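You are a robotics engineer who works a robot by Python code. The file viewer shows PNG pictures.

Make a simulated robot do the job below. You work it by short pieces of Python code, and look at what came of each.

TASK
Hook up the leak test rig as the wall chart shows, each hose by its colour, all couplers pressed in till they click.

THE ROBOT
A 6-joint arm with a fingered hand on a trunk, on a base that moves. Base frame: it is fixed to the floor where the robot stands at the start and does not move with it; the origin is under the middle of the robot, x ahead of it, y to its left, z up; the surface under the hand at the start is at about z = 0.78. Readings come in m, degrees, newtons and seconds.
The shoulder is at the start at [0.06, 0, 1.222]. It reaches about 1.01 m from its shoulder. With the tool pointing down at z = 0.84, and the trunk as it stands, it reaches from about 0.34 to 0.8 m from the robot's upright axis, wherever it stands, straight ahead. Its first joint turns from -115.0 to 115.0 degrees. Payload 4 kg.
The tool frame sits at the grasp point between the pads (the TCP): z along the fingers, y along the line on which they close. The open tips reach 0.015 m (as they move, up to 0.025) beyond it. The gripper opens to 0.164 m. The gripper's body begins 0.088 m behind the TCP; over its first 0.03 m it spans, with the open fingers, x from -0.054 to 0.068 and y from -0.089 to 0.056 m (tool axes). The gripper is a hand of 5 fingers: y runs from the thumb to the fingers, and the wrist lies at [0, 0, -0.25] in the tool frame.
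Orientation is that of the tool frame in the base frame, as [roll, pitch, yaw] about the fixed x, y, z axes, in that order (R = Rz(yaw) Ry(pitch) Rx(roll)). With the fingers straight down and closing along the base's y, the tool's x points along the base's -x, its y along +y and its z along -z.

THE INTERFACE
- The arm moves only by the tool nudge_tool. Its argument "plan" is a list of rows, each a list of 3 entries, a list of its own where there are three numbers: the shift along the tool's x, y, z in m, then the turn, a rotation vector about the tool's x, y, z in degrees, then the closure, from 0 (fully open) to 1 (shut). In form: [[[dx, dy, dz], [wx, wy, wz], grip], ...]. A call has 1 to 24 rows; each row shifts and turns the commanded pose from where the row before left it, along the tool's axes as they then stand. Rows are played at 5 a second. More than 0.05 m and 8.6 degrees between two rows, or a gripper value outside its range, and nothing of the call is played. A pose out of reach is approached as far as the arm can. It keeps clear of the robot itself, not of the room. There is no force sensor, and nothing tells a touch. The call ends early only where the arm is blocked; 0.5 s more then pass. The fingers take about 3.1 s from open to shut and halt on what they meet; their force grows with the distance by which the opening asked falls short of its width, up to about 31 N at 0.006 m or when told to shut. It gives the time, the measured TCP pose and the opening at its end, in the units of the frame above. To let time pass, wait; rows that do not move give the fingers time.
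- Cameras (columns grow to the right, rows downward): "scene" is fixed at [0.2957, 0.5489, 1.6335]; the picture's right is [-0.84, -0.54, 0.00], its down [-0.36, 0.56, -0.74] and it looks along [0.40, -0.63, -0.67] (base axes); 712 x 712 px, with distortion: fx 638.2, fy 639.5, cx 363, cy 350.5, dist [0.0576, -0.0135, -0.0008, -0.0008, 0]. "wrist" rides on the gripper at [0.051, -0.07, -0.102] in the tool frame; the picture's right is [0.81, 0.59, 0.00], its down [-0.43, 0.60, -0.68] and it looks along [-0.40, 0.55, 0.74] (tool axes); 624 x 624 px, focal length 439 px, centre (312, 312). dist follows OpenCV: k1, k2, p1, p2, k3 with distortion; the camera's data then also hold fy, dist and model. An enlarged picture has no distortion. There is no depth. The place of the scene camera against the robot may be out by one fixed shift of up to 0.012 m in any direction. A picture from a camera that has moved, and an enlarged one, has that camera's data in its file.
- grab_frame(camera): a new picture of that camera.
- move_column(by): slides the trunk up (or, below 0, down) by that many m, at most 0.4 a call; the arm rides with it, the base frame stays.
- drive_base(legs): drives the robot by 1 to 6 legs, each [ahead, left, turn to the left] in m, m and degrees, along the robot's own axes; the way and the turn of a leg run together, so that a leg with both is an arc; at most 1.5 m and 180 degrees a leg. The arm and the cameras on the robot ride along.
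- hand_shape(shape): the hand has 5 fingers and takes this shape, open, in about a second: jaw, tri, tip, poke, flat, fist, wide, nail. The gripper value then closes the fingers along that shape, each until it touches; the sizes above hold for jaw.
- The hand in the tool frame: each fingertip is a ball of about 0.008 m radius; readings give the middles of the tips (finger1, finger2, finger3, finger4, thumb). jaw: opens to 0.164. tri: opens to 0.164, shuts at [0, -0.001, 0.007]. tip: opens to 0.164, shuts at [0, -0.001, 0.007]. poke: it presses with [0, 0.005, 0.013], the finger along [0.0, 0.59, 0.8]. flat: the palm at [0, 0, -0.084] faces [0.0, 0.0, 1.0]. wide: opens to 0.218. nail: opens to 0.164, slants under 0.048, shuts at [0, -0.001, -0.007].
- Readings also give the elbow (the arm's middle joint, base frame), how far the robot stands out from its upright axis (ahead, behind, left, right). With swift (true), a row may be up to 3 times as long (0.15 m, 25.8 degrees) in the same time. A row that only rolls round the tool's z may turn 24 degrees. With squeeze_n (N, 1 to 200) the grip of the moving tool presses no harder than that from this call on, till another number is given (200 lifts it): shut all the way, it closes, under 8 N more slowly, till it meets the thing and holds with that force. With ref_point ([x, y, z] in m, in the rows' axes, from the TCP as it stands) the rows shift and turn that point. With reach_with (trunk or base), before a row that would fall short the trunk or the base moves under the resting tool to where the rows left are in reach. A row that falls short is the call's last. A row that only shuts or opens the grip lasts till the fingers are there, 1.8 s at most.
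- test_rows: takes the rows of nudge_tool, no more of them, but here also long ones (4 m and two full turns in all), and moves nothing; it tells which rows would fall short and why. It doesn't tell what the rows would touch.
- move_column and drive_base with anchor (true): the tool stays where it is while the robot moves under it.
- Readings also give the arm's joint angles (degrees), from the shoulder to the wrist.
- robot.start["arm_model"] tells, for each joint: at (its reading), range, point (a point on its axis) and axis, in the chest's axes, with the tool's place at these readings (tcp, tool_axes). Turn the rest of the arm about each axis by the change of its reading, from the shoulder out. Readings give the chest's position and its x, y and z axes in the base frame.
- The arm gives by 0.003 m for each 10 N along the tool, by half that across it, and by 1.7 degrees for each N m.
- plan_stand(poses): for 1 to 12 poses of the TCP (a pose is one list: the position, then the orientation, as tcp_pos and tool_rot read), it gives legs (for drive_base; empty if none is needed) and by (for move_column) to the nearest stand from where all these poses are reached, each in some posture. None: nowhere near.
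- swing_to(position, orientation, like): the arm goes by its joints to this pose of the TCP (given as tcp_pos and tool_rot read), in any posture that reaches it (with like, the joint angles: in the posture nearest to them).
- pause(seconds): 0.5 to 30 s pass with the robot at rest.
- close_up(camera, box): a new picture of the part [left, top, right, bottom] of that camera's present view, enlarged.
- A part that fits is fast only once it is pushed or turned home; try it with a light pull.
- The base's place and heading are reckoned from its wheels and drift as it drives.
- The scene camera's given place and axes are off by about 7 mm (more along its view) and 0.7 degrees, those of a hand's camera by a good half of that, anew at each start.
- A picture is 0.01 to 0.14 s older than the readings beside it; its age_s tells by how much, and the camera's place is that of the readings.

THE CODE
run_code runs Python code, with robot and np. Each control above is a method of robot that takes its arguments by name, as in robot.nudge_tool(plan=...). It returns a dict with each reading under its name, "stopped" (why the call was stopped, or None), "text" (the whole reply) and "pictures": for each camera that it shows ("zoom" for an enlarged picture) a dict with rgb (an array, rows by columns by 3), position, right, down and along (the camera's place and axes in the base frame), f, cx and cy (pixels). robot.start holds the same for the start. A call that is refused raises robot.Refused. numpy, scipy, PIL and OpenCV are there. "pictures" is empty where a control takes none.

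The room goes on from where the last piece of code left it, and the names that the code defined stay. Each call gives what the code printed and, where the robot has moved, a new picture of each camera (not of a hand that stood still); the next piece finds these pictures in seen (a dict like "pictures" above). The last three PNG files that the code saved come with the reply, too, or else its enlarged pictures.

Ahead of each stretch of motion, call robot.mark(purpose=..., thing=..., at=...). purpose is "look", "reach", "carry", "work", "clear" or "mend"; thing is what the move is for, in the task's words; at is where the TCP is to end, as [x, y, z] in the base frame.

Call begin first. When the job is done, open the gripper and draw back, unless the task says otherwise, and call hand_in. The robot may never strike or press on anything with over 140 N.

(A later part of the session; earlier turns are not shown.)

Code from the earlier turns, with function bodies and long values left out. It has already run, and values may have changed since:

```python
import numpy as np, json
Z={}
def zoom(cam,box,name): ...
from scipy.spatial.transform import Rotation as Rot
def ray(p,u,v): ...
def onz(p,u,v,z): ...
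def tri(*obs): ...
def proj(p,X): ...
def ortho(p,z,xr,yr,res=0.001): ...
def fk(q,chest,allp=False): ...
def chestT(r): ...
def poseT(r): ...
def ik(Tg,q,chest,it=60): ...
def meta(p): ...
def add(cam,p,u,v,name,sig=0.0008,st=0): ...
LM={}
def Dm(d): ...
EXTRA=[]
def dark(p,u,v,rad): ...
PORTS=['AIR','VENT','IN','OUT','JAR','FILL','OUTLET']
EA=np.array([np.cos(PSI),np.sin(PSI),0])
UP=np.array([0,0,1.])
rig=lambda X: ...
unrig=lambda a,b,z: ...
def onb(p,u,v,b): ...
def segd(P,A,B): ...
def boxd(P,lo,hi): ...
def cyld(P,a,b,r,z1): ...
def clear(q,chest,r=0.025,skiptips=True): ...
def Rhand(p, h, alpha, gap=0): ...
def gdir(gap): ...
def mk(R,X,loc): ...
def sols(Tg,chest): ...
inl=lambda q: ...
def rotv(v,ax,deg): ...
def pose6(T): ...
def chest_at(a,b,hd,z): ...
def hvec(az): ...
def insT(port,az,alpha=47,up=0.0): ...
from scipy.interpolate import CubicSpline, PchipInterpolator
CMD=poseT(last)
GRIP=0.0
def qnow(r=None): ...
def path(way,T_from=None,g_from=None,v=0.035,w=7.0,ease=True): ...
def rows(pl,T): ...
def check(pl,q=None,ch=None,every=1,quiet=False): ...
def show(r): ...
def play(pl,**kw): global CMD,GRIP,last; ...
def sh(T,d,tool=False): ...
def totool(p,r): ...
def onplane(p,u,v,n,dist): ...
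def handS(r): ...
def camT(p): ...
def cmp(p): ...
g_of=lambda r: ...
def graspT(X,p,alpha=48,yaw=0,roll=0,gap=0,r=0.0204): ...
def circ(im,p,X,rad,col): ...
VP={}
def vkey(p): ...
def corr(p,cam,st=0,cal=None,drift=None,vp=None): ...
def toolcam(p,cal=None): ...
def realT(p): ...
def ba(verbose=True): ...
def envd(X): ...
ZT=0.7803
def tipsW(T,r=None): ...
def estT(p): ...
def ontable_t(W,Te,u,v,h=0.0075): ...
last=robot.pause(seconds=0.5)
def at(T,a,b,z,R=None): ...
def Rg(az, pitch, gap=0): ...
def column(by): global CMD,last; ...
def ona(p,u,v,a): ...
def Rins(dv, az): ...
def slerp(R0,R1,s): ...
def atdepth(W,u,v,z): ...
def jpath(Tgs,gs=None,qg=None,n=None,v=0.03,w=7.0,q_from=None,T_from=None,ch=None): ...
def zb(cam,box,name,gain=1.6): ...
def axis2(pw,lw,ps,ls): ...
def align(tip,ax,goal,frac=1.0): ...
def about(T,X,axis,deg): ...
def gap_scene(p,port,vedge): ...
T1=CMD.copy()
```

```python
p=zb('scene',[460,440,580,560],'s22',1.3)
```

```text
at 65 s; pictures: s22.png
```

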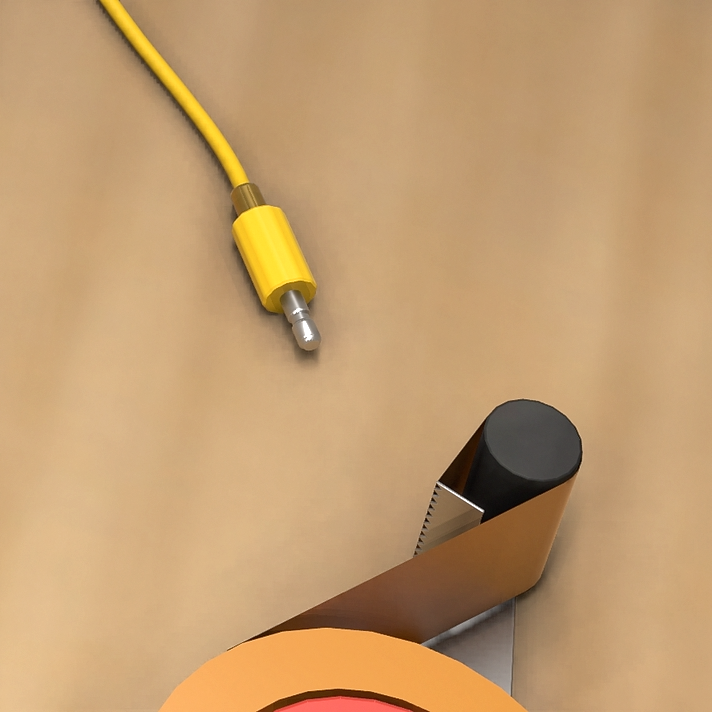

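```python
sc=corr(Z['s22'],'scene'); F=onz(sc,244,192,ZT+0.0075); Pp=onz(sc,308,339,ZT+0.0075); p=(Pp-F)/np.linalg.norm(Pp-F); print(rig(F),rig(Pp),np.linalg.norm(Pp-F),rig(p))
print('roller',rig(onz(sc,532,442,0.843)))
ch=chestT(last)
for dz in (0,-0.18):
  c2=sh(ch,UP*dz)
  for gap in (0,72,288,144,216):
    Tg=graspT(F+p*0.002,p,52,0,0,gap,0.022)
    print(dz,'gap',gap,[(np.round(q).astype(int).tolist(),bool(inl(q)),clear(q,c2,0.024)) for q in sols(Tg,c2)])
    if gap in (0,72,288):
      for az in (20,50,80):
        Tin=mk(Rhand(-UP,hvec(az),43,gap),LM['JAR']+UP*0.033,gdir(gap)*0.009+[0,0,0.005]); ss=sols(Tin,c2)
        print('      ins',az,clear(ss[0],c2,0.01),[(np.round(q).astype(int).tolist(),bool(inl(q))) for q in ss])
```

```text
[ 0.4158 -0.247   0.7878] [ 0.3926 -0.2029  0.7878] 0.0498077353226562 [-0.4651  0.8852  0.    ]
roller [ 0.3396 -0.1462  0.843 ]
0 gap 0 [([13, 87, 88, 30, 42, 4], True, (0.041, 'board', 'f')), ([13, 87, 88, -150, -42, -176], False, (0.041, 'board', 'f'))]
      ins 20 (0.043, 'jar', 'f') [([14, 77, 113, -8, -53, -2], True), ([14, 77, 113, 172, 53, 178], False)]
      ins 50 (0.031, 'jar', 'f') [([-2, 77, 110, -148, 49, -175], False), ([-2, 77, 110, 32, -49, 5], True)]
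      ins 80 (0.016, 'jar', 'f') [([-10, 78, 99, -102, 42, 175], False), ([-10, 78, 99, 78, -42, -5], True)]
0 gap 72 [([13, 87, 88, 30, 42, 76], True, (0.006, 'blocks', 'cam')), ([13, 87, 88, -150, -42, -104], True, (0.006, 'blocks', 'cam'))]
      ins 20 (0.043, 'jar', 'f') [([14, 77, 113, 172, 53, -110], False), ([14, 77, 113, -8, -53, 70], True)]
      ins 50 (0.031, 'jar', 'f') [([-2, 77, 110, 32, -49, 77], True), ([-2, 77, 110, -148, 49, -103], True)]
      ins 80 (0.016, 'jar', 'f') [([-10, 78, 99, -102, 42, -113], True), ([-10, 78, 99, 78, -42, 67], True)]
0 gap 288 [([13, 87, 88, 30, 42, -68], True, (0.041, 'board', 'f')), ([13, 87, 88, -150, -42, 112], True, (0.041, 'board', 'f'))]
      ins 20 (0.043, 'jar', 'f') [([14, 77, 113, -8, -53, -74], True), ([14, 77, 113, 172, 53, 106], False)]
      ins 50 (0.031, 'jar', 'f') [([-2, 77, 110, -148, 49, 113], True), ([-2, 77, 110, 32, -49, -67], True)]
      ins 80 (0.016, 'jar', 'f') [([-10, 78, 99, -102, 42, 103], True), ([-10, 78, 99, 78, -42, -77], True)]
0 gap 144 [([13, 87, 88, 30, 42, 148], True, (0.028, 'table', 'cam')), ([13, 87, 88, -150, -42, -32], True, (0.028, 'table', 'cam'))]
0 gap 216 [([13, 87, 88, 30, 42, -140], True, (0.041, 'board', 'f')), ([13, 87, 88, -150, -42, 40], True, (0.041, 'board', 'f'))]
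-0.18 gap 0 [([13, 58, 112, 28, 46, 7], True, (0.041, 'board', 'f')), ([13, 58, 112, -152, -46, -173], False, (0.041, 'board', 'f'))]
      ins 20 (0.043, 'jar', 'f') [([14, 45, 134, -10, -43, 0], True), ([14, 45, 134, 170, 43, 180], False)]
      ins 50 (0.031, 'jar', 'f') [([-2, 46, 131, -142, 41, 177], False), ([-2, 46, 131, 38, -41, -3], True)]
      ins 80 (0.016, 'jar', 'f') [([-10, 49, 118, -92, 41, 161], True), ([-10, 49, 118, 88, -41, -19], True)]
-0.18 gap 72 [([13, 58, 112, 28, 46, 79], True, (0.006, 'blocks', 'cam')), ([13, 58, 112, -152, -46, -101], True, (0.006, 'blocks', 'cam'))]
      ins 20 (0.043, 'jar', 'f') [([14, 45, 134, 170, 43, -108], False), ([14, 45, 134, -10, -43, 72], True)]
      ins 50 (0.031, 'jar', 'f') [([-2, 46, 131, -142, 41, -111], True), ([-2, 46, 131, 38, -41, 69], True)]
      ins 80 (0.016, 'jar', 'f') [([-10, 49, 118, -92, 41, -127], True), ([-10, 49, 118, 88, -41, 53], True)]
-0.18 gap 288 [([13, 58, 112, 28, 46, -65], True, (0.041, 'board', 'f')), ([13, 58, 112, -152, -46, 115], True, (0.041, 'board', 'f'))]
      ins 20 (0.043, 'jar', 'f') [([14, 45, 134, -10, -43, -72], True), ([14, 45, 134, 170, 43, 108], False)]
      ins 50 (0.031, 'jar', 'f') [([-2, 46, 131, -142, 41, 105], True), ([-2, 46, 131, 38, -41, -75], True)]
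      ins 80 (0.016, 'jar', 'f') [([-10, 49, 118, -92, 41, 89], True), ([-10, 49, 118, 88, -41, -91], True)]
-0.18 gap 144 [([13, 58, 112, 28, 46, 151], True, (0.028, 'table', 'cam')), ([13, 58, 112, -152, -46, -29], True, (0.028, 'table', 'cam'))]
-0.18 gap 216 [([13, 58, 112, 28, 46, -137], True, (0.041, 'board', 'f')), ([13, 58, 112, -152, -46, 43], True, (0.041, 'board', 'f'))]
at 65 s; pictures: none, as the robot has not moved
```

```python
play([(sh(CMD,UP*0.002),GRIP),(sh(CMD,UP*0.004),GRIP)])
Tg=graspT(F+p*0.002,p,51,0,0,0,0.0235); Tp=sh(Tg,[0,0,-0.045],True)
Tr=sh(CMD,[0,0,-0.04],True); Tr[2,3]+=0.01
robot.mark(purpose='clear',thing='yellow hose coupler in OUTLET',at=[float(x) for x in Tr[:3,3]])
play([(CMD,0.78),(sh(CMD,[0,0,-0.012],True),0.76),(Tr,0.76)])
zb('scene',[440,260,500,320],'s20',2.0)
Wm=at(CMD,0.45,-0.45,0.97,slerp(CMD[:3,:3],Tp[:3,:3],0.6))
pl=jpath([Wm,sh(Tg,[0,0,-0.10],True),Tp],gs=[0.79,0.8,0.8],qg=[[35,70,90,60,40,-60],[13,80,88,30,42,4],None],v=0.04,w=8.0)
q,w=check(pl,every=2); print(len(pl))
```

```text
t 65.5 stopped None tcp [0.6888, -0.4592, 0.8794] err(rig mm) [-1.6  2.5  1.4] rot err [-0.33  0.09  0.1 ] gap 0.0128 
 q [47.6, 85.5, 0.0, 73.4, 92.2, 43.1, -144.9] chest [0.0922, -0.1275, 1.4209] 
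 tips [[13.1, -3.8, 5.8], [8.8, 11.1, 4.8], [-6.7, 8.1, 5.0], [-13.3, -4.7, 6.1], [-0.4, -14.2, 7.0]]
t 67.2 stopped None tcp [0.6611, -0.4718, 0.9156] err(rig mm) [-2.3 -0.1  0.6] rot err [-0.33 -0.04 -0.05] gap 0.0387 
 q [50.6, 78.6, 0.0, 81.5, 90.9, 44.2, -146.9] chest [0.0915, -0.1285, 1.4212] 
 tips [[25.5, -8.9, 6.7], [16.2, 22.8, 6.4], [-16.0, 21.7, 6.3], [-26.2, -8.9, 7.2], [0.5, -27.9, 6.5]]
0 [ 0.502 -0.626  0.92 ] [  49   77   83   87   42 -141]   (0.041, 'side', 'wrist')
2 [ 0.481 -0.579  0.939] [  46   69   92   71   36 -118]   (0.064, 'side', 'wrist')
4 [ 0.46  -0.537  0.955] [ 43  62  98  55  31 -94]   (0.093, 'side', 'wrist')
6 [ 0.445 -0.501  0.966] [ 39  58 103  41  29 -71]   (0.125, 'side', 'wrist')
8 [ 0.442 -0.468  0.97 ] [ 34  56 106  31  28 -47]   (0.152, 'jar', 'f')
10 [ 0.46  -0.432  0.966] [ 28  57 105  26  30 -24]   (0.122, 'jar', 'f')
12 [ 0.47  -0.383  0.944] [24 63 98 24 40 -6]   (0.085, 'jar', 'f')
14 [ 0.457 -0.322  0.907] [20 73 91 23 49  6]   (0.085, 'jar', 'palm')
16 [ 0.429 -0.271  0.855] [16 81 89 25 48  7]   (0.058, 'board', 'f')
17 [ 0.423 -0.261  0.84 ] [15 83 89 27 46  6]   (0.048, 'board', 'f')
18
at 67 s; pictures: scene, wrist, s20.png
```

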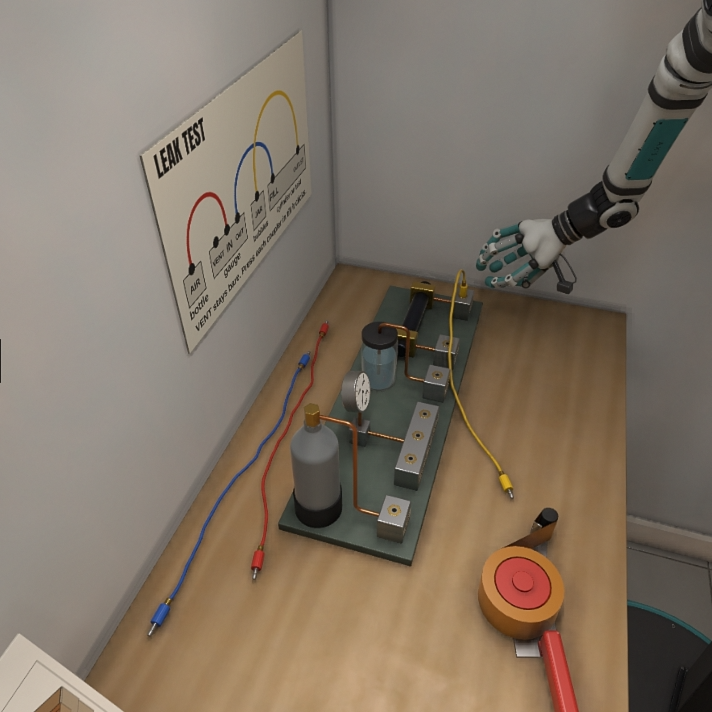

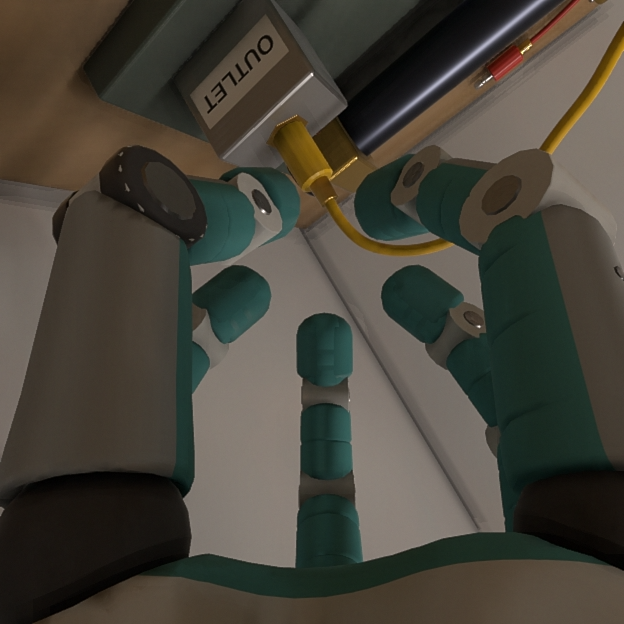

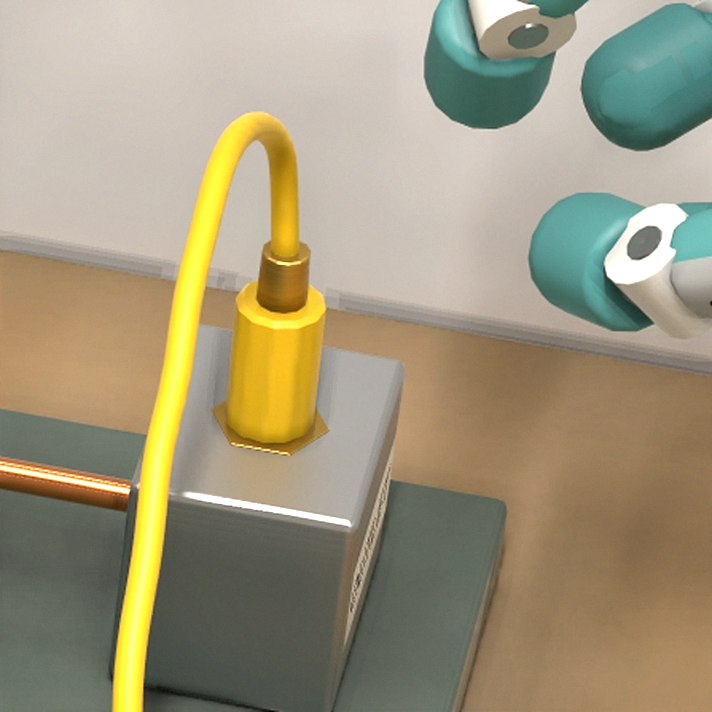

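```python
robot.mark(purpose='reach',thing='yellow hose, second coupler',at=[float(x) for x in Tg[:3,3]])
play(pl); zb('wrist',[200,90,440,330],'w23',1.3); zb('scene',[460,440,580,560],'s23',1.3); cmp(Z['w23'])
```

```text
t 71.7 stopped None tcp [0.4763, -0.1333, 0.8397] err(rig mm) [-2.5  0.2  0.1] rot err [-0.1  -0.39 -0.01] gap 0.0338 
 q [15.6, 82.4, 0.0, 89.5, 26.0, 46.1, 5.9] chest [0.0928, -0.1249, 1.4209] 
 tips [[23.7, -8.3, 5.8], [15.5, 19.9, 6.7], [-14.6, 19.6, 6.5], [-24.0, -8.4, 6.1], [0.0, -25.2, 7.0]]
cam-derived err (rig mm) [-3.5 -0.8 -0.1] [-0.21 -0.5  -0.03]  fk err [-3.5  0.6  0.3]
at 72 s; pictures: scene, wrist, w23.png, s23.png
```

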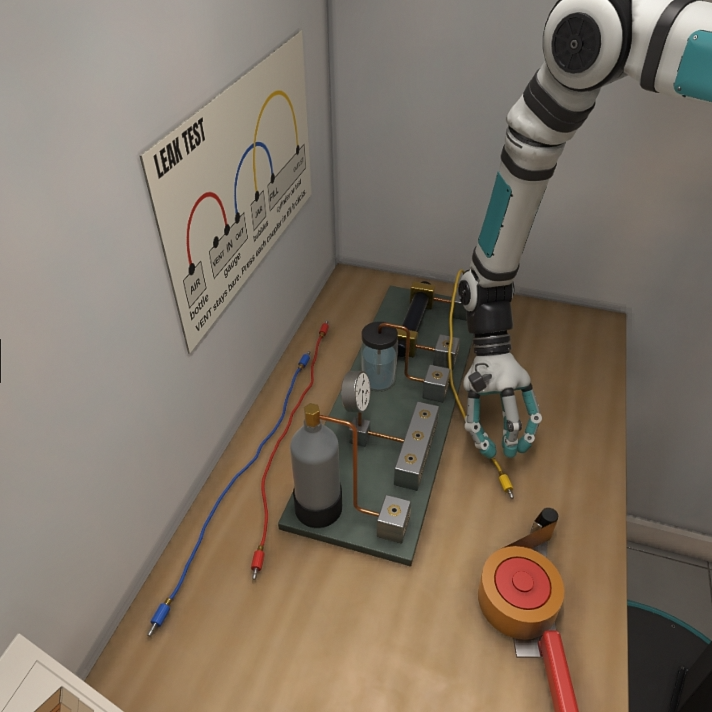

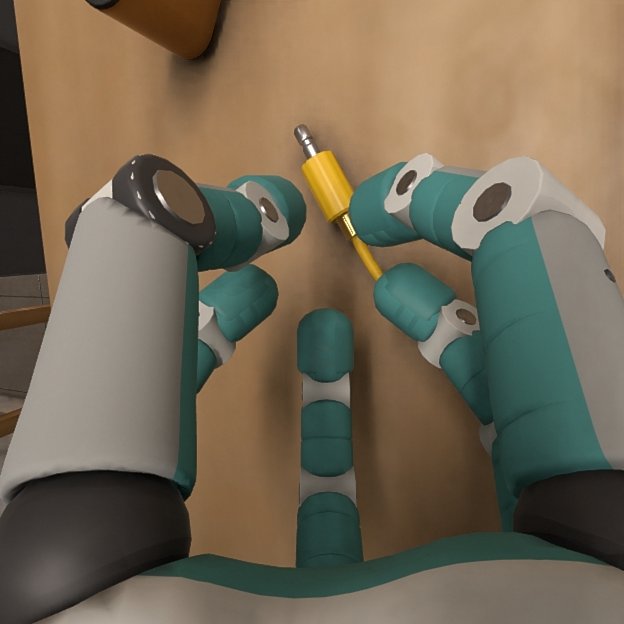

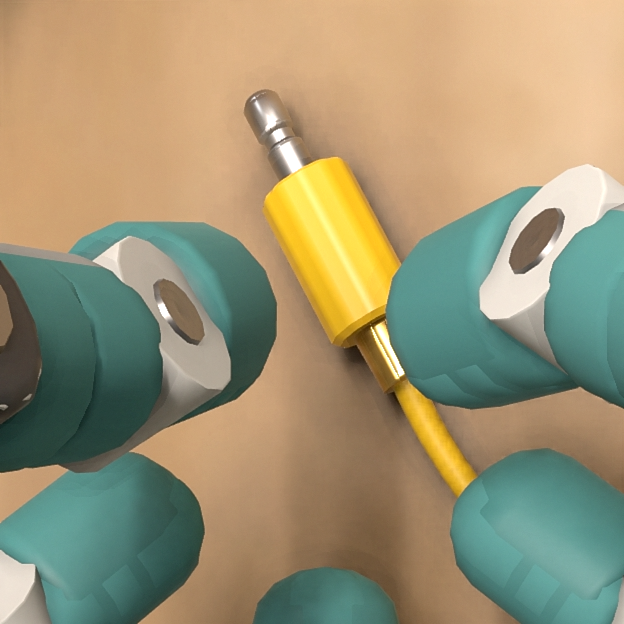

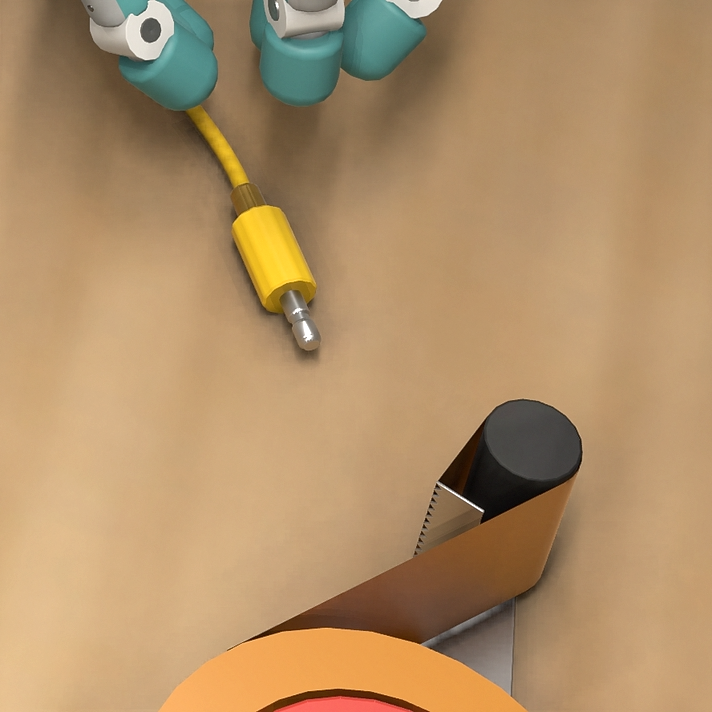

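```python
def sync(p,k=0.8):
    global CMD
    Te=estT(p); T=CMD.copy(); T[:3,3]=k*Te[:3,3]+(1-k)*CMD[:3,3]; T[:3,:3]=slerp(CMD[:3,:3],Te[:3,:3],k); CMD=T
w23=Z['w23']
add('wrist',w23,263,106,'y2tip',0.0012);add('scene',Z['s23'],308,339,'y2tip',0.0005)
add('wrist',w23,400,382,'y2f',0.0012);add('scene',Z['s23'],244,192,'y2f',0.0005)
EXTRA.append(lambda lm:[(lm[n][2]-0.7878)/0.001 for n in ['yLtip','y2tip','y2f']])
ba(False); print({n:rig(LM[n]) for n in PORTS+['y2tip','y2f','yLtip','rRf','rRtip','bRf','bRtip']}); print(VP[vkey(w23)])
sync(w23)
Ti=np.linalg.inv(realT(w23)); Ft=Ti[:3,:3]@LM['y2f']+Ti[:3,3]; Pt=Ti[:3,:3]@LM['y2tip']+Ti[:3,3]; print(Ft,Pt,np.linalg.norm(Pt-Ft)); cmp(w23)
```

```text
scene [-0.0075 -0.0028 -0.0098  0.0043 -0.0057 -0.0095] 
wrist [-0.0042  0.0039 -0.0027  0.0016 -0.0035  0.0019] [0.0004 0.0008 0.0011 0.0025 0.0026 0.0026] FV [0.0023 0.0049]
rms 0.8496025667692227 [(53, 'wrist', 'rRf', 2.6), (50, 'wrist', 'yRtip', 2.3), (23, 'scene', 'k', 1.9), (39, 'scene', 'k', 1.7), (42, 'wrist', 'yRtip', 1.6)]
{'AIR': array([ 0.5564, -0.0856,  0.8429]), 'VENT': array([ 0.5562, -0.1857,  0.8429]), 'IN': array([ 0.5561, -0.2357,  0.843 ]), 'OUT': array([ 0.5559, -0.2858,  0.843 ]), 'JAR': array([ 0.5557, -0.3859,  0.843 ]), 'FILL': array([ 0.5554, -0.4757,  0.843 ]), 'OUTLET': array([ 0.5554, -0.6364,  0.8429]), 'y2tip': array([ 0.3913, -0.202 ,  0.7879]), 'y2f': array([ 0.4139, -0.2467,  0.7878]), 'yLtip': array([0.7578, 0.1185, 0.7879]), 'rRf': array([ 0.8157, -0.4829,  0.7885]), 'rRtip': array([ 0.8224, -0.5338,  0.7873]), 'bRf': array([ 0.8239, -0.3813,  0.7879]), 'bRtip': array([ 0.8237, -0.4309,  0.788 ])}
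[ 0.0008  0.0004 -0.0002  0.0003 -0.0005  0.0001]
[0.0014 0.0197 0.0501] [ 0.0025 -0.0194  0.0813] 0.05008375632590886
cam-derived err (rig mm) [-0.4 -0.6 -0.3] [-0.09 -0.13 -0.03]  fk err [-1.3  0.7  0.4]
at 72 s; pictures: none, as the robot has not moved
```

```python
F=LM['y2f'].copy(); p=LM['y2tip']-F; p[2]=0; p/=np.linalg.norm(p)
X=F+p*0.0003; X[2]=ZT+0.008-0.0010
Tg=graspT(X,p,51,0,0,0,0.0244)
pl=path([(sh(Tg,[0,0,-0.012],True),0.8),(Tg,0.8)],v=0.013); play(pl)
zb('wrist',[180,130,480,430],'w24',1.3); zb('scene',[460,440,560,540],'s24',1.3); cmp(Z['w24']); print(tipsW(estT(Z['w24']))-[0,0,ZT+0.008])
```

```text
t 73.1 stopped None tcp [0.4606, -0.114, 0.8047] err(rig mm) [ 2.2 -1.3  0.2] rot err [-0.2   0.14  0.17] gap 0.0338 
 q [14.1, 87.1, 0.0, 88.0, 30.4, 42.9, 3.7] chest [0.0925, -0.125, 1.421] 
 tips [[23.7, -8.3, 5.8], [14.0, 18.3, 6.5], [-14.4, 17.9, 6.3], [-24.0, -8.4, 6.1], [0.0, -25.2, 7.0]]
cam-derived err (rig mm) [ 0.7 -1.3  0.6] [-0.21  0.04  0.08]  fk err [ 1.6 -0.8  1.1]
[[ 0.4266 -0.2178  0.0174]
 [ 0.427  -0.2402  0.0002]
 [ 0.4015 -0.2528  0.0006]
 [ 0.3838 -0.2389  0.0173]
 [ 0.3992 -0.2159  0.0271]]
at 73 s; pictures: scene, wrist, w24.png, s24.png
```

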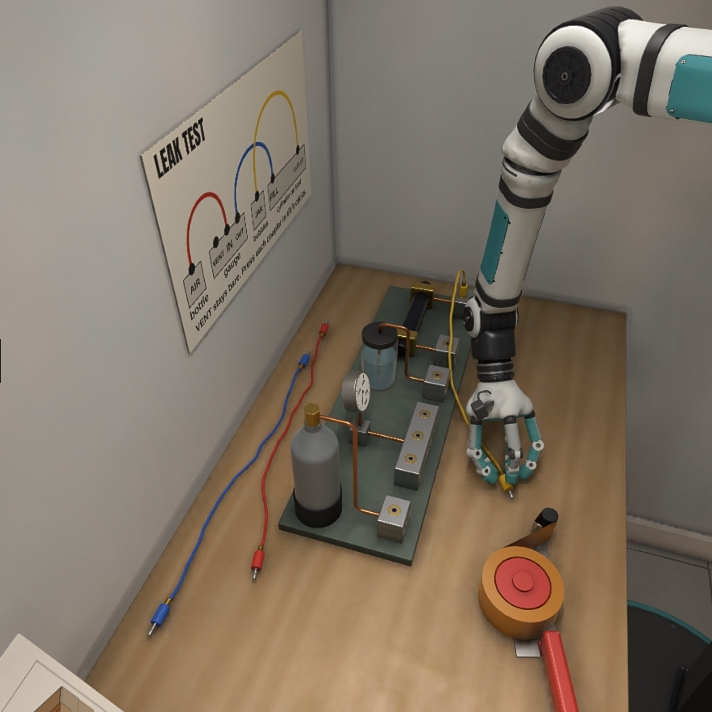

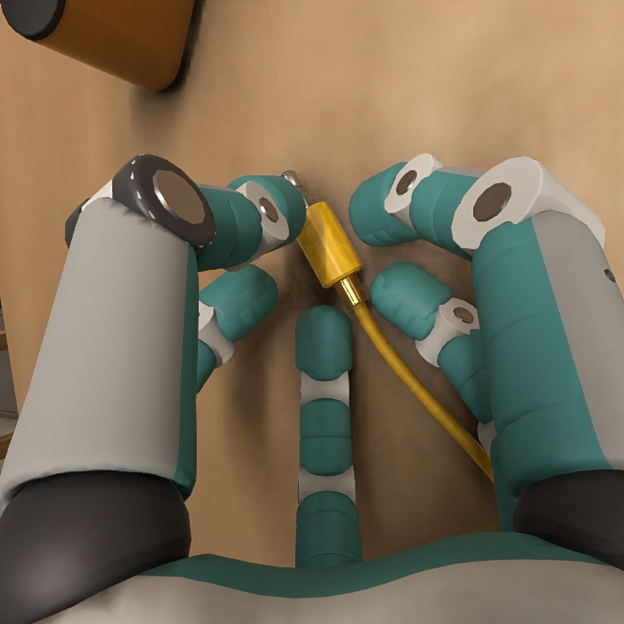

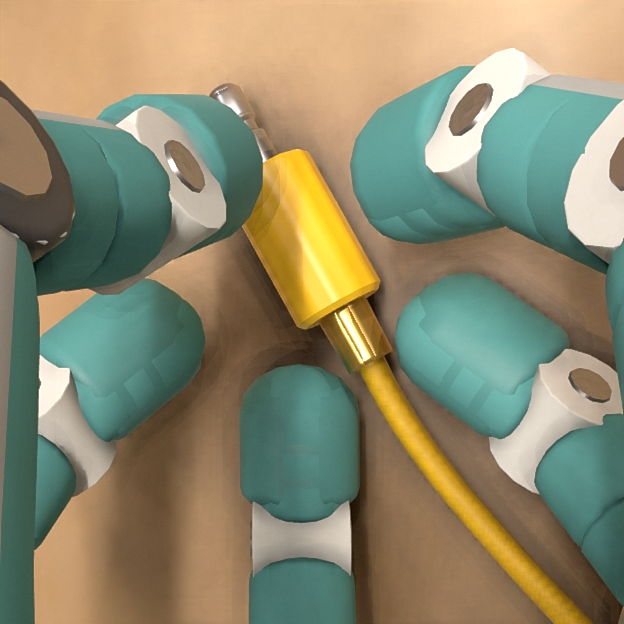

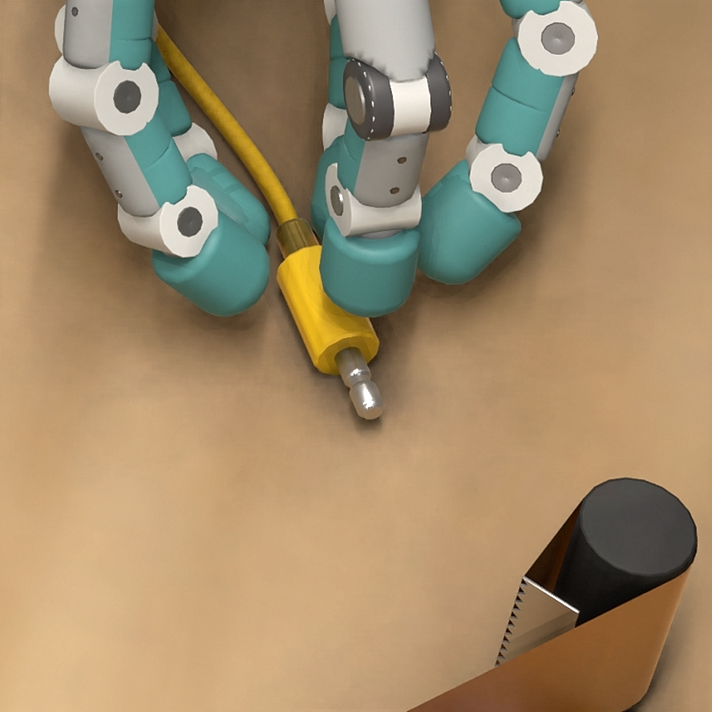

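```python
T0_=CMD.copy(); g=g_of(0.015)
play([(sh(T0_,-UP*0.0010+p*0.0006),g_of(0.021)),(sh(T0_,-UP*0.0018+p*0.0008),g_of(0.0185)),(sh(T0_,-UP*0.0018+p*0.0008),g)],squeeze_n=8)
zb('scene',[460,440,560,540],'s24',1.3)
robot.mark(purpose='carry',thing='yellow hose coupler to JAR',at=[float(x) for x in LM['JAR']+[0,0,0.06]])
play([(sh(T0_,UP*d),g) for d in (0.002,0.010,0.02)])
zb('wrist',[180,130,480,430],'w25',1.3); zb('scene',[460,430,560,530],'s25',1.3)
```

```text
t 77.2 stopped None tcp [0.4582, -0.1131, 0.8031] err(rig mm) [ 0.5 -0.5  0.4] rot err [0.2  0.15 0.03] gap 0.0171 
 q [14.0, 87.6, 0.0, 87.8, 30.6, 42.9, 3.6] chest [0.0927, -0.1248, 1.4209] 
 tips [[9.2, -3.1, 3.6], [10.1, 8.5, 5.4], [-9.8, 8.5, 5.1], [-8.1, -3.2, 3.0], [-0.1, -11.9, 4.0]]
t 78.2 stopped None tcp [0.4591, -0.1138, 0.8254] err(rig mm) [ 0.8 -0.7  0.9] rot err [-0.1  -0.    0.16] gap 0.0165 
 q [14.1, 83.9, 0.0, 91.4, 30.5, 42.9, 3.6] chest [0.0926, -0.1248, 1.4209] 
 tips [[9.2, -3.1, 3.6], [10.1, 8.5, 5.4], [-9.8, 8.5, 5.1], [-8.1, -3.2, 3.0], [-0.1, -11.9, 4.0]]
at 78 s; pictures: scene, wrist, s24.png, w25.png, s25.png
```

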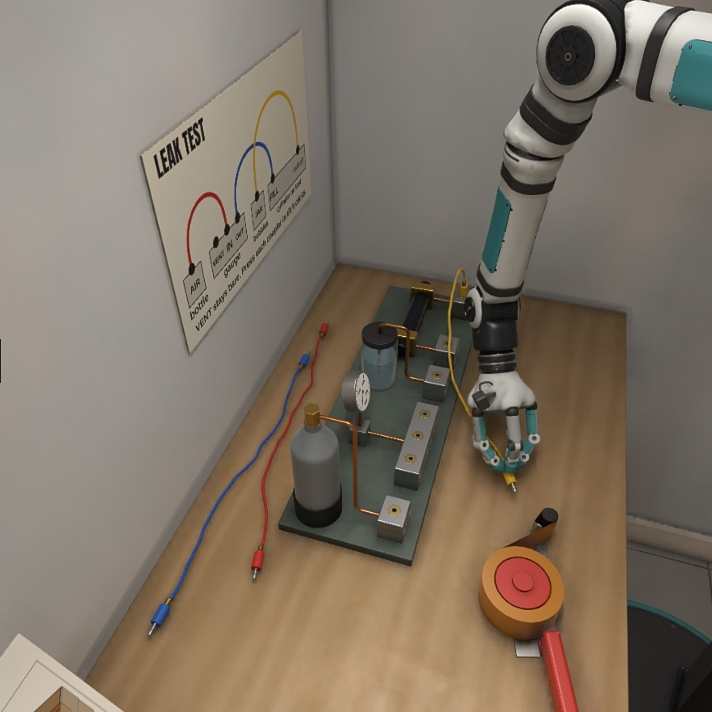

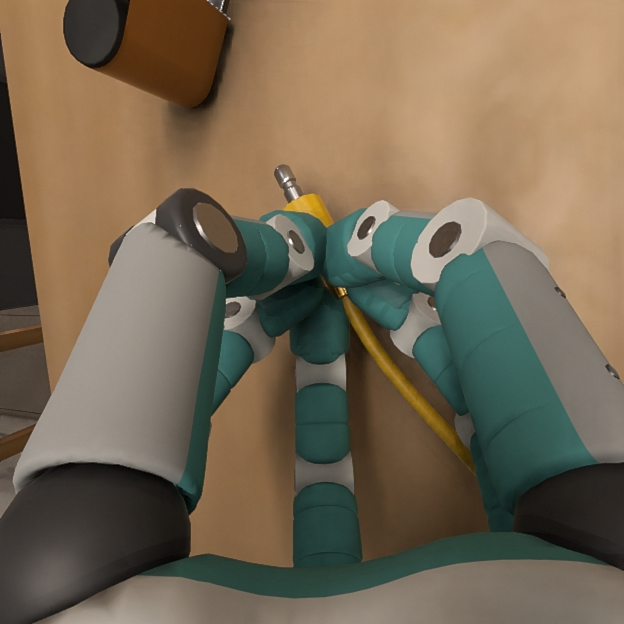

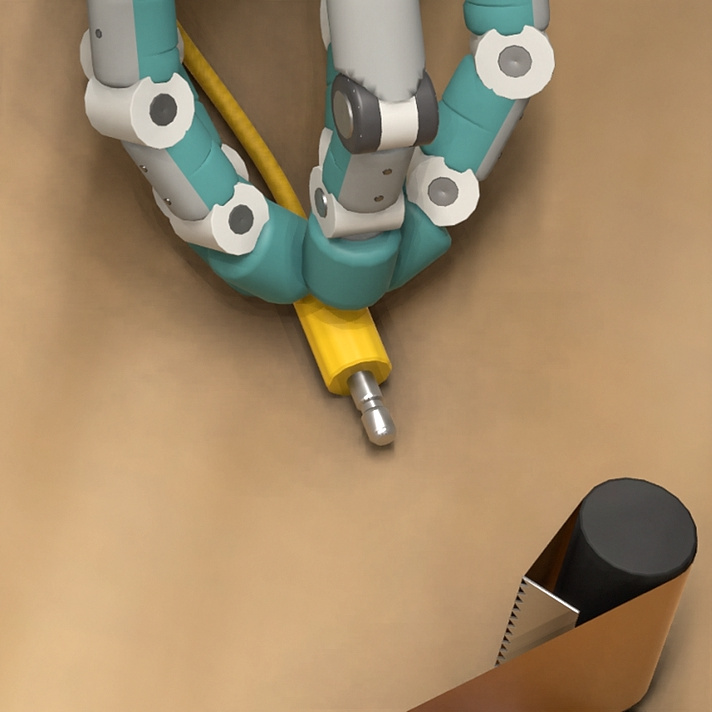

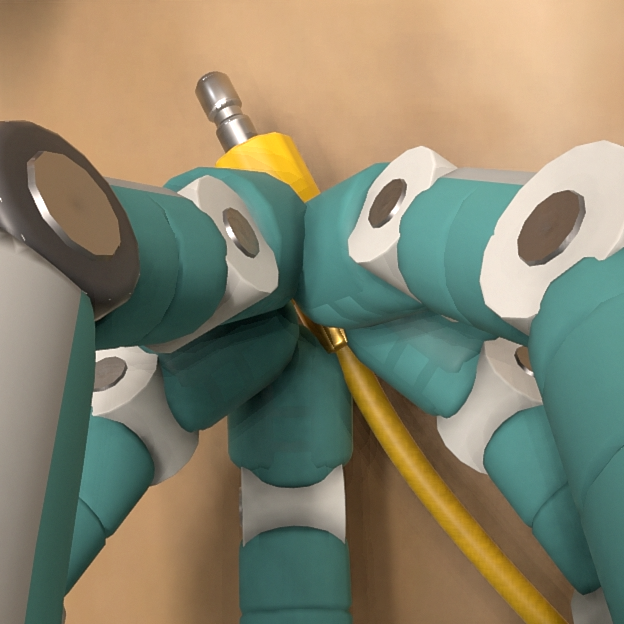

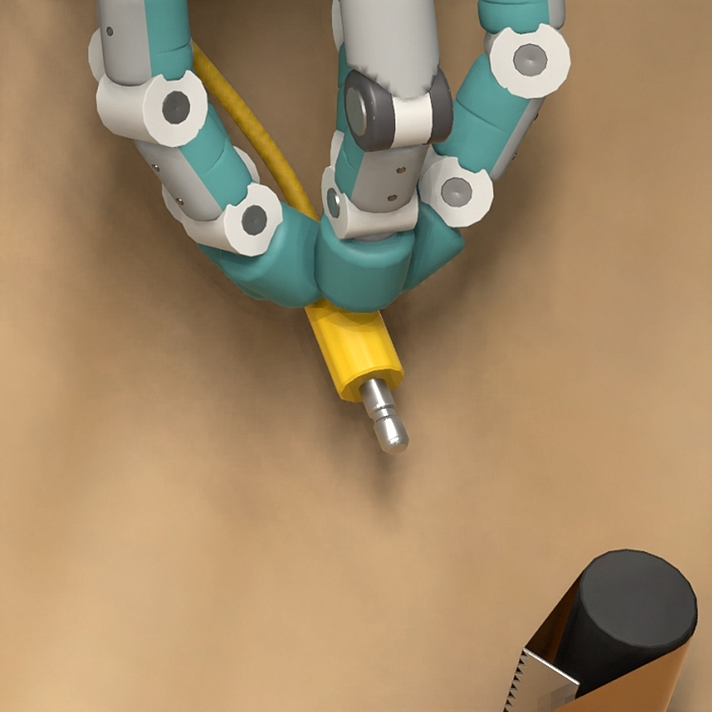

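```python
def inhand(pw,ps,tw,ts,fw,fs):
    wc=corr(pw,'wrist'); sc=corr(ps,'scene'); t,e1=tri((wc,*tw),(sc,*ts)); f,e2=tri((wc,*fw),(sc,*fs))
    Ti=np.linalg.inv(realT(pw)); tt=Ti[:3,:3]@t+Ti[:3,3]; ff=Ti[:3,:3]@f+Ti[:3,3]; d=(tt-ff)/np.linalg.norm(tt-ff)
    print('tip',tt,e1,'front',ff,e2,'len',np.linalg.norm(tt-ff),'dir',d,'alpha',np.degrees(np.arccos(d[2])),'ferrule',tt-0.052*d); return tt,d
Ph,dh=inhand(Z['w25'],Z['s25'],(210,80),(395,443),(246,153),(373,384))
Wt=toolcam(Z['w25']); print(onplane(Wt,339,343,np.array([1.,0,0]),0.0))
dh=np.array([-0.01,-0.68,0.733]); dh/=np.linalg.norm(dh)
Tpre=mk(Rins(dh,28),LM['JAR']+UP*0.025,Ph); ch=chestT(last)
qpre,e=ik(Tpre,[10,75,112,5,-50,0],ch); print(qpre,e)
qm=np.array([12,62,104,18,-2,1.]); print(rig(fk(qm,ch)[:3,3]))
def qpath(qs,gs=None,v=0.03,w=7.0,Tend=None):
    ch=chestT(last); qs=np.array([ik(CMD,qnow(),ch)[0]]+list(qs)); gs=[GRIP]+(list(gs) if gs is not None else [GRIP]*(len(qs)-1))
    t=np.r_[0,np.cumsum(np.abs(np.diff(qs,axis=0))@[2,2,2,0.6,1,0.5])]
    f=PchipInterpolator(t,qs); ss=np.linspace(0,t[-1],200); Tf=[fk(f(s),ch) for s in ss]; gf=np.interp(ss,t,gs); qf=f(ss)
    ds=[max(np.linalg.norm(Tf[i+1][:3,3]-Tf[i][:3,3])/v,np.degrees(Rot.from_matrix(Tf[i][:3,:3].T@Tf[i+1][:3,:3]).magnitude())/w,abs(gf[i+1]-gf[i])/0.065,np.abs(qf[i+1]-qf[i]).max()/12) for i in range(199)]
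    L=np.r_[0,np.cumsum(ds)]; n=int(np.ceil(L[-1]))+1; wt=np.ones(n); wt[0]=wt[-1]=0.5
    sv=np.interp(np.cumsum(wt)/wt.sum()*L[-1],L,ss)
    out=[(fk(f(s),ch),float(np.interp(s,t,gs))) for s in sv]
    if Tend is not None: out[-1]=(Tend.copy(),gs[-1])
    return out,f(sv)
q1=ik(at(CMD,0.42,-0.28,0.90),qnow(),ch)[0]; q1[4]-=8
qa=ik(sh(Tpre,UP*0.04-EA*0.015),qpre,ch)[0]; qa[4]+=5
pl,qq=qpath([q1,qm,qa,qpre],Tend=Tpre,v=0.028,w=7)
for (T,g),q in zip(pl,qq): print(np.round(rig(T[:3,3]),3),np.round(rig(T[:3,:3]@Ph+T[:3,3]),3),np.round(q).astype(int),clear(q,ch,0.01))
print(robot.test_rows(plan=rows(pl[:24],CMD))['text'])
```

```text
tip [-0.0015 -0.0242  0.0417] [0.0002, 0.0002] front [-0.0012 -0.0142  0.031 ] [0.0002, 0.0002] len 0.014665487661265993 dir [-0.0229 -0.6785  0.7342] alpha 42.756234984678386 ferrule [-0.0003  0.0111  0.0036]
[0.     0.0092 0.0034]
[  9.6441  70.265  119.1316   2.0232 -52.2911   1.3098] 3.7091448127468617e-06
[ 0.5803 -0.4155  0.9288]
[ 0.413 -0.246  0.833] [ 0.392 -0.206  0.815] [15 83 92 29 43  4] (0.054, 'board', 'f')
[ 0.421 -0.266  0.849] [ 0.4   -0.227  0.83 ] [16 80 93 28 42  5] (0.062, 'board', 'f')
[ 0.429 -0.286  0.865] [ 0.409 -0.248  0.844] [18 76 95 26 42  6] (0.075, 'board', 'f')
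[ 0.438 -0.305  0.882] [ 0.418 -0.268  0.858] [18 73 97 24 40  7] (0.09, 'board', 'f')
[ 0.455 -0.323  0.891] [ 0.436 -0.289  0.863] [18 70 98 23 36  6] (0.091, 'jar', 'palm')
[ 0.476 -0.34   0.896] [ 0.457 -0.308  0.865] [17 68 99 22 31  5] (0.071, 'jar', 'f')
[ 0.497 -0.355  0.901] [ 0.48  -0.327  0.866] [ 16  66 100  21  26   4] (0.049, 'jar', 'f')
[ 0.519 -0.37   0.906] [ 0.504 -0.346  0.868] [ 15  65 100  21  20   3] (0.031, 'jar', 'f')
[ 0.541 -0.385  0.913] [ 0.528 -0.364  0.872] [ 14  64 101  20  14   2] (0.022, 'jar', 'f')
[ 0.561 -0.398  0.921] [ 0.55  -0.382  0.876] [ 13  63 102  20   8   2] (0.021, 'jar', 'f')
[ 0.577 -0.411  0.927] [ 0.569 -0.399  0.881] [ 12  62 103  19   1   1] (0.013, 'jar', 'f')
[ 0.579 -0.42   0.929] [ 0.574 -0.413  0.882] [ 12  62 106  16  -8   1] (0.014, 'jar', 'f')
[ 0.565 -0.419  0.928] [ 0.562 -0.416  0.88 ] [ 12  62 111  13 -18   1] (0.029, 'jar', 'f')
[ 0.543 -0.406  0.928] [ 0.542 -0.406  0.88 ] [ 11  62 117   8 -28   1] (0.041, 'jar', 'f')
[ 0.524 -0.388  0.932] [ 0.526 -0.39   0.884] [ 11  63 122   4 -38   1] (0.061, 'jar', 'f')
[ 0.518 -0.372  0.941] [ 0.523 -0.376  0.893] [ 11  64 126   1 -48   1] (0.074, 'jar', 'f')
[ 0.538 -0.377  0.925] [ 0.546 -0.382  0.877] [ 10  68 122   1 -52   1] (0.052, 'jar', 'f')
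[ 0.547 -0.38   0.915] [ 0.556 -0.386  0.868] [ 10  70 119   2 -52   1] (0.042, 'jar', 'f')
every row is in reach
fingertips at the last pose, as now bent (base frame): [[0.633, -0.204, 0.911], [0.643, -0.206, 0.918], [0.639, -0.225, 0.917], [0.629, -0.222, 0.911], [0.625, -0.212, 0.904]]
at 78 s; pictures: scene, wrist
```

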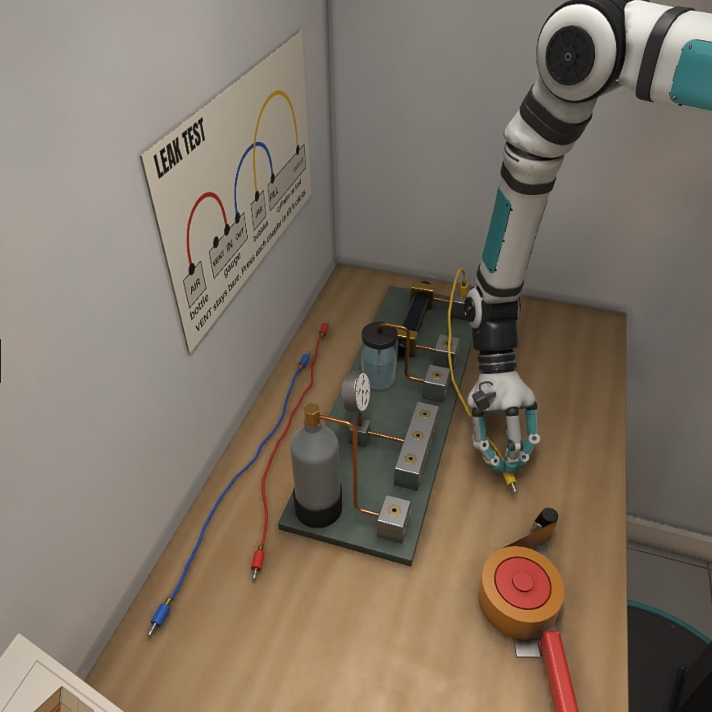

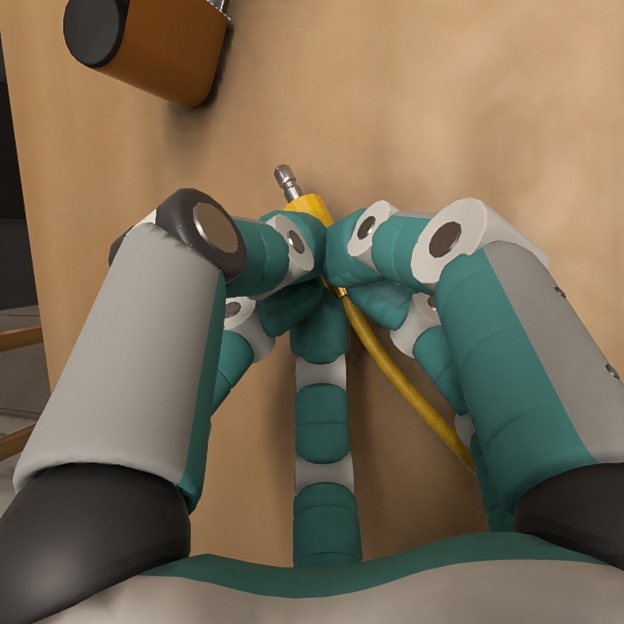

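```python
def ikpos(X,q,ch):
    q=np.array(q,float)
    for _ in range(30):
        T,pts,axs=fk(q,ch,True); e=X-T[:3,3]
        if np.linalg.norm(e)<1e-5: break
        J=np.cross(axs[:3],T[:3,3]-pts[:3]).T; dq=J.T@np.linalg.solve(J@J.T+1e-6*np.eye(3),e); q[:3]+=np.degrees(np.clip(dq,-0.3,0.3))
    return q
def wpath(Xs,Ws,Tend=None,gs=None,v=0.03,w=7.0,ch=None,q_from=None):
    """TCP through the points Xs; wrist joints through Ws (None: evenly between)"""
    ch=chestT(last) if ch is None else ch; qs=ik(CMD,qnow(),ch)[0] if q_from is None else np.array(q_from,float)
    Xs=np.array([fk(qs,ch)[:3,3]]+list(Xs)); Ws=[qs[3:]]+list(Ws); gs=[GRIP]+(list(gs) if gs is not None else [GRIP]*(len(Xs)-1))
    t=np.r_[0,np.cumsum(np.linalg.norm(np.diff(Xs,axis=0),axis=1))]; fx=PchipInterpolator(t,Xs)
    k=[i for i,x in enumerate(Ws) if x is not None]; fw=PchipInterpolator(t[k],np.array([Ws[i] for i in k]))
    ss=np.linspace(0,t[-1],120); Q=[]; q=qs.copy()
    for s in ss: q[3:]=fw(s); q=ikpos(fx(s),q,ch); Q.append(q.copy())
    Q=np.array(Q); Tf=[fk(q,ch) for q in Q]; gf=np.interp(ss,t,gs)
    ds=[max(np.linalg.norm(Tf[i+1][:3,3]-Tf[i][:3,3])/v,np.degrees(Rot.from_matrix(Tf[i][:3,:3].T@Tf[i+1][:3,:3]).magnitude())/w,abs(gf[i+1]-gf[i])/0.065,np.abs(Q[i+1]-Q[i]).max()/12) for i in range(len(ss)-1)]
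    L=np.r_[0,np.cumsum(ds)]; n=int(np.ceil(L[-1]))+1; wt=np.ones(n); wt[0]=wt[-1]=0.5
    sv=np.interp(np.cumsum(wt)/wt.sum()*L[-1],L,ss); fq=PchipInterpolator(ss,Q)
    out=[(fk(fq(s),ch),float(np.interp(s,t,gs))) for s in sv]
    if Tend is not None: out[-1]=(Tend.copy(),gs[-1])
    return out,fq(sv)
def rep(pl,qq,tipv=None,every=1,ch=None):
    ch=chestT(last) if ch is None else ch; ok=True; worst=9
    for i,((T,g),q) in enumerate(zip(pl,qq)):
        c=clear(q,ch,max(0.01,0.09-0.082*g)); ok&=bool(inl(q)); worst=min(worst,c[0])
        if i%every==0 or i==len(pl)-1 or not inl(q): print(i,np.round(rig(T[:3,3]),3),'' if tipv is None else np.round(rig(T[:3,:3]@tipv+T[:3,3]),3),np.round(q).astype(int),'' if inl(q) else 'LIMIT',c)
    return ok,worst
pl,qq=wpath([unrig(0.425,-0.275,0.90),unrig(0.49,-0.345,0.95),Tpre[:3,3]+UP*0.018-EA*0.008,Tpre[:3,3]],[[26,32,4],None,qpre[3:]+[1,3,0],qpre[3:]],Tend=Tpre,v=0.025,w=7)
ok,worst=rep(pl,qq,Ph)
t=robot.test_rows(plan=rows(pl[:24],CMD))['text']; print(t)
if ok and worst>0.025 and t.startswith('every'):
    play(pl); zb('wrist',[150,50,350,250],'w26',1.6); zb('scene',[405,325,475,395],'s26',1.8); cmp(Z['w26'])
```

```text
0 [ 0.409 -0.24   0.836] [ 0.388 -0.201  0.819] [15 82 93 30 43  4]  (0.058, 'board', 'f')
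1 [ 0.412 -0.25   0.859] [ 0.391 -0.211  0.839] [15 77 97 29 41  4]  (0.074, 'tape', 'f')
2 [ 0.417 -0.261  0.88 ] [ 0.396 -0.224  0.857] [ 14  72 102  28  37   4]  (0.087, 'tape', 'f')
3 [ 0.425 -0.274  0.899] [ 0.403 -0.24   0.873] [ 14  67 106  26  32   4]  (0.106, 'tape', 'f')
4 [ 0.433 -0.287  0.913] [ 0.411 -0.256  0.882] [ 13  63 110  24  26   4]  (0.12, 'board', 'f')
5 [ 0.441 -0.296  0.922] [ 0.42  -0.27   0.888] [ 11  60 114  22  20   4]  (0.12, 'jar', 'f')
6 [ 0.449 -0.305  0.93 ] [ 0.429 -0.283  0.892] [ 10  58 117  20  13   3]  (0.114, 'jar', 'f')
7 [ 0.457 -0.314  0.937] [ 0.439 -0.296  0.896] [  9  56 120  18   6   3]  (0.111, 'jar', 'f')
8 [ 0.466 -0.323  0.943] [ 0.45  -0.309  0.899] [  8  55 122  16  -1   3]  (0.109, 'jar', 'f')
9 [ 0.475 -0.331  0.947] [ 0.462 -0.322  0.901] [  7  54 124  14  -9   3]  (0.108, 'jar', 'f')
10 [ 0.484 -0.34   0.95 ] [ 0.475 -0.334  0.903] [  7  55 126  12 -17   2]  (0.104, 'jar', 'f')
11 [ 0.495 -0.349  0.95 ] [ 0.49  -0.347  0.902] [  7  56 127  10 -26   2]  (0.094, 'jar', 'f')
12 [ 0.509 -0.361  0.947] [ 0.508 -0.362  0.899] [  8  59 127   7 -35   2]  (0.081, 'jar', 'f')
13 [ 0.526 -0.373  0.941] [ 0.53  -0.377  0.893] [  9  63 125   5 -44   1]  (0.062, 'jar', 'f')
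14 [ 0.543 -0.381  0.927] [ 0.551 -0.386  0.879] [ 10  68 121   3 -51   1]  (0.044, 'jar', 'f')
15 [ 0.547 -0.38   0.915] [ 0.556 -0.386  0.868] [ 10  70 119   2 -52   1]  (0.04, 'jar', 'f')
every row is in reach
fingertips at the last pose, as now bent (base frame): [[0.633, -0.205, 0.911], [0.643, -0.206, 0.918], [0.638, -0.225, 0.917], [0.629, -0.222, 0.911], [0.625, -0.212, 0.904]]
t 81.9 stopped None tcp [0.6285, -0.2131, 0.9142] err(rig mm) [-2.3  0.5 -0.8] rot err [-0.05 -0.05  0.38] gap 0.0164 
 q [9.6, 70.3, 0.0, 119.5, 2.1, -52.9, 1.8] chest [0.0926, -0.1246, 1.4209] 
 tips [[9.2, -3.1, 3.6], [10.1, 8.5, 5.4], [-9.2, 8.1, 5.6], [-8.1, -3.2, 3.0], [-0.1, -11.9, 4.0]]
cam-derived err (rig mm) [-2.2  0.5  0.2] [-0.28 -0.14  0.4 ]  fk err [-1.9  1.1  0.6]
at 82 s; pictures: scene, wrist, w26.png, s26.png
```

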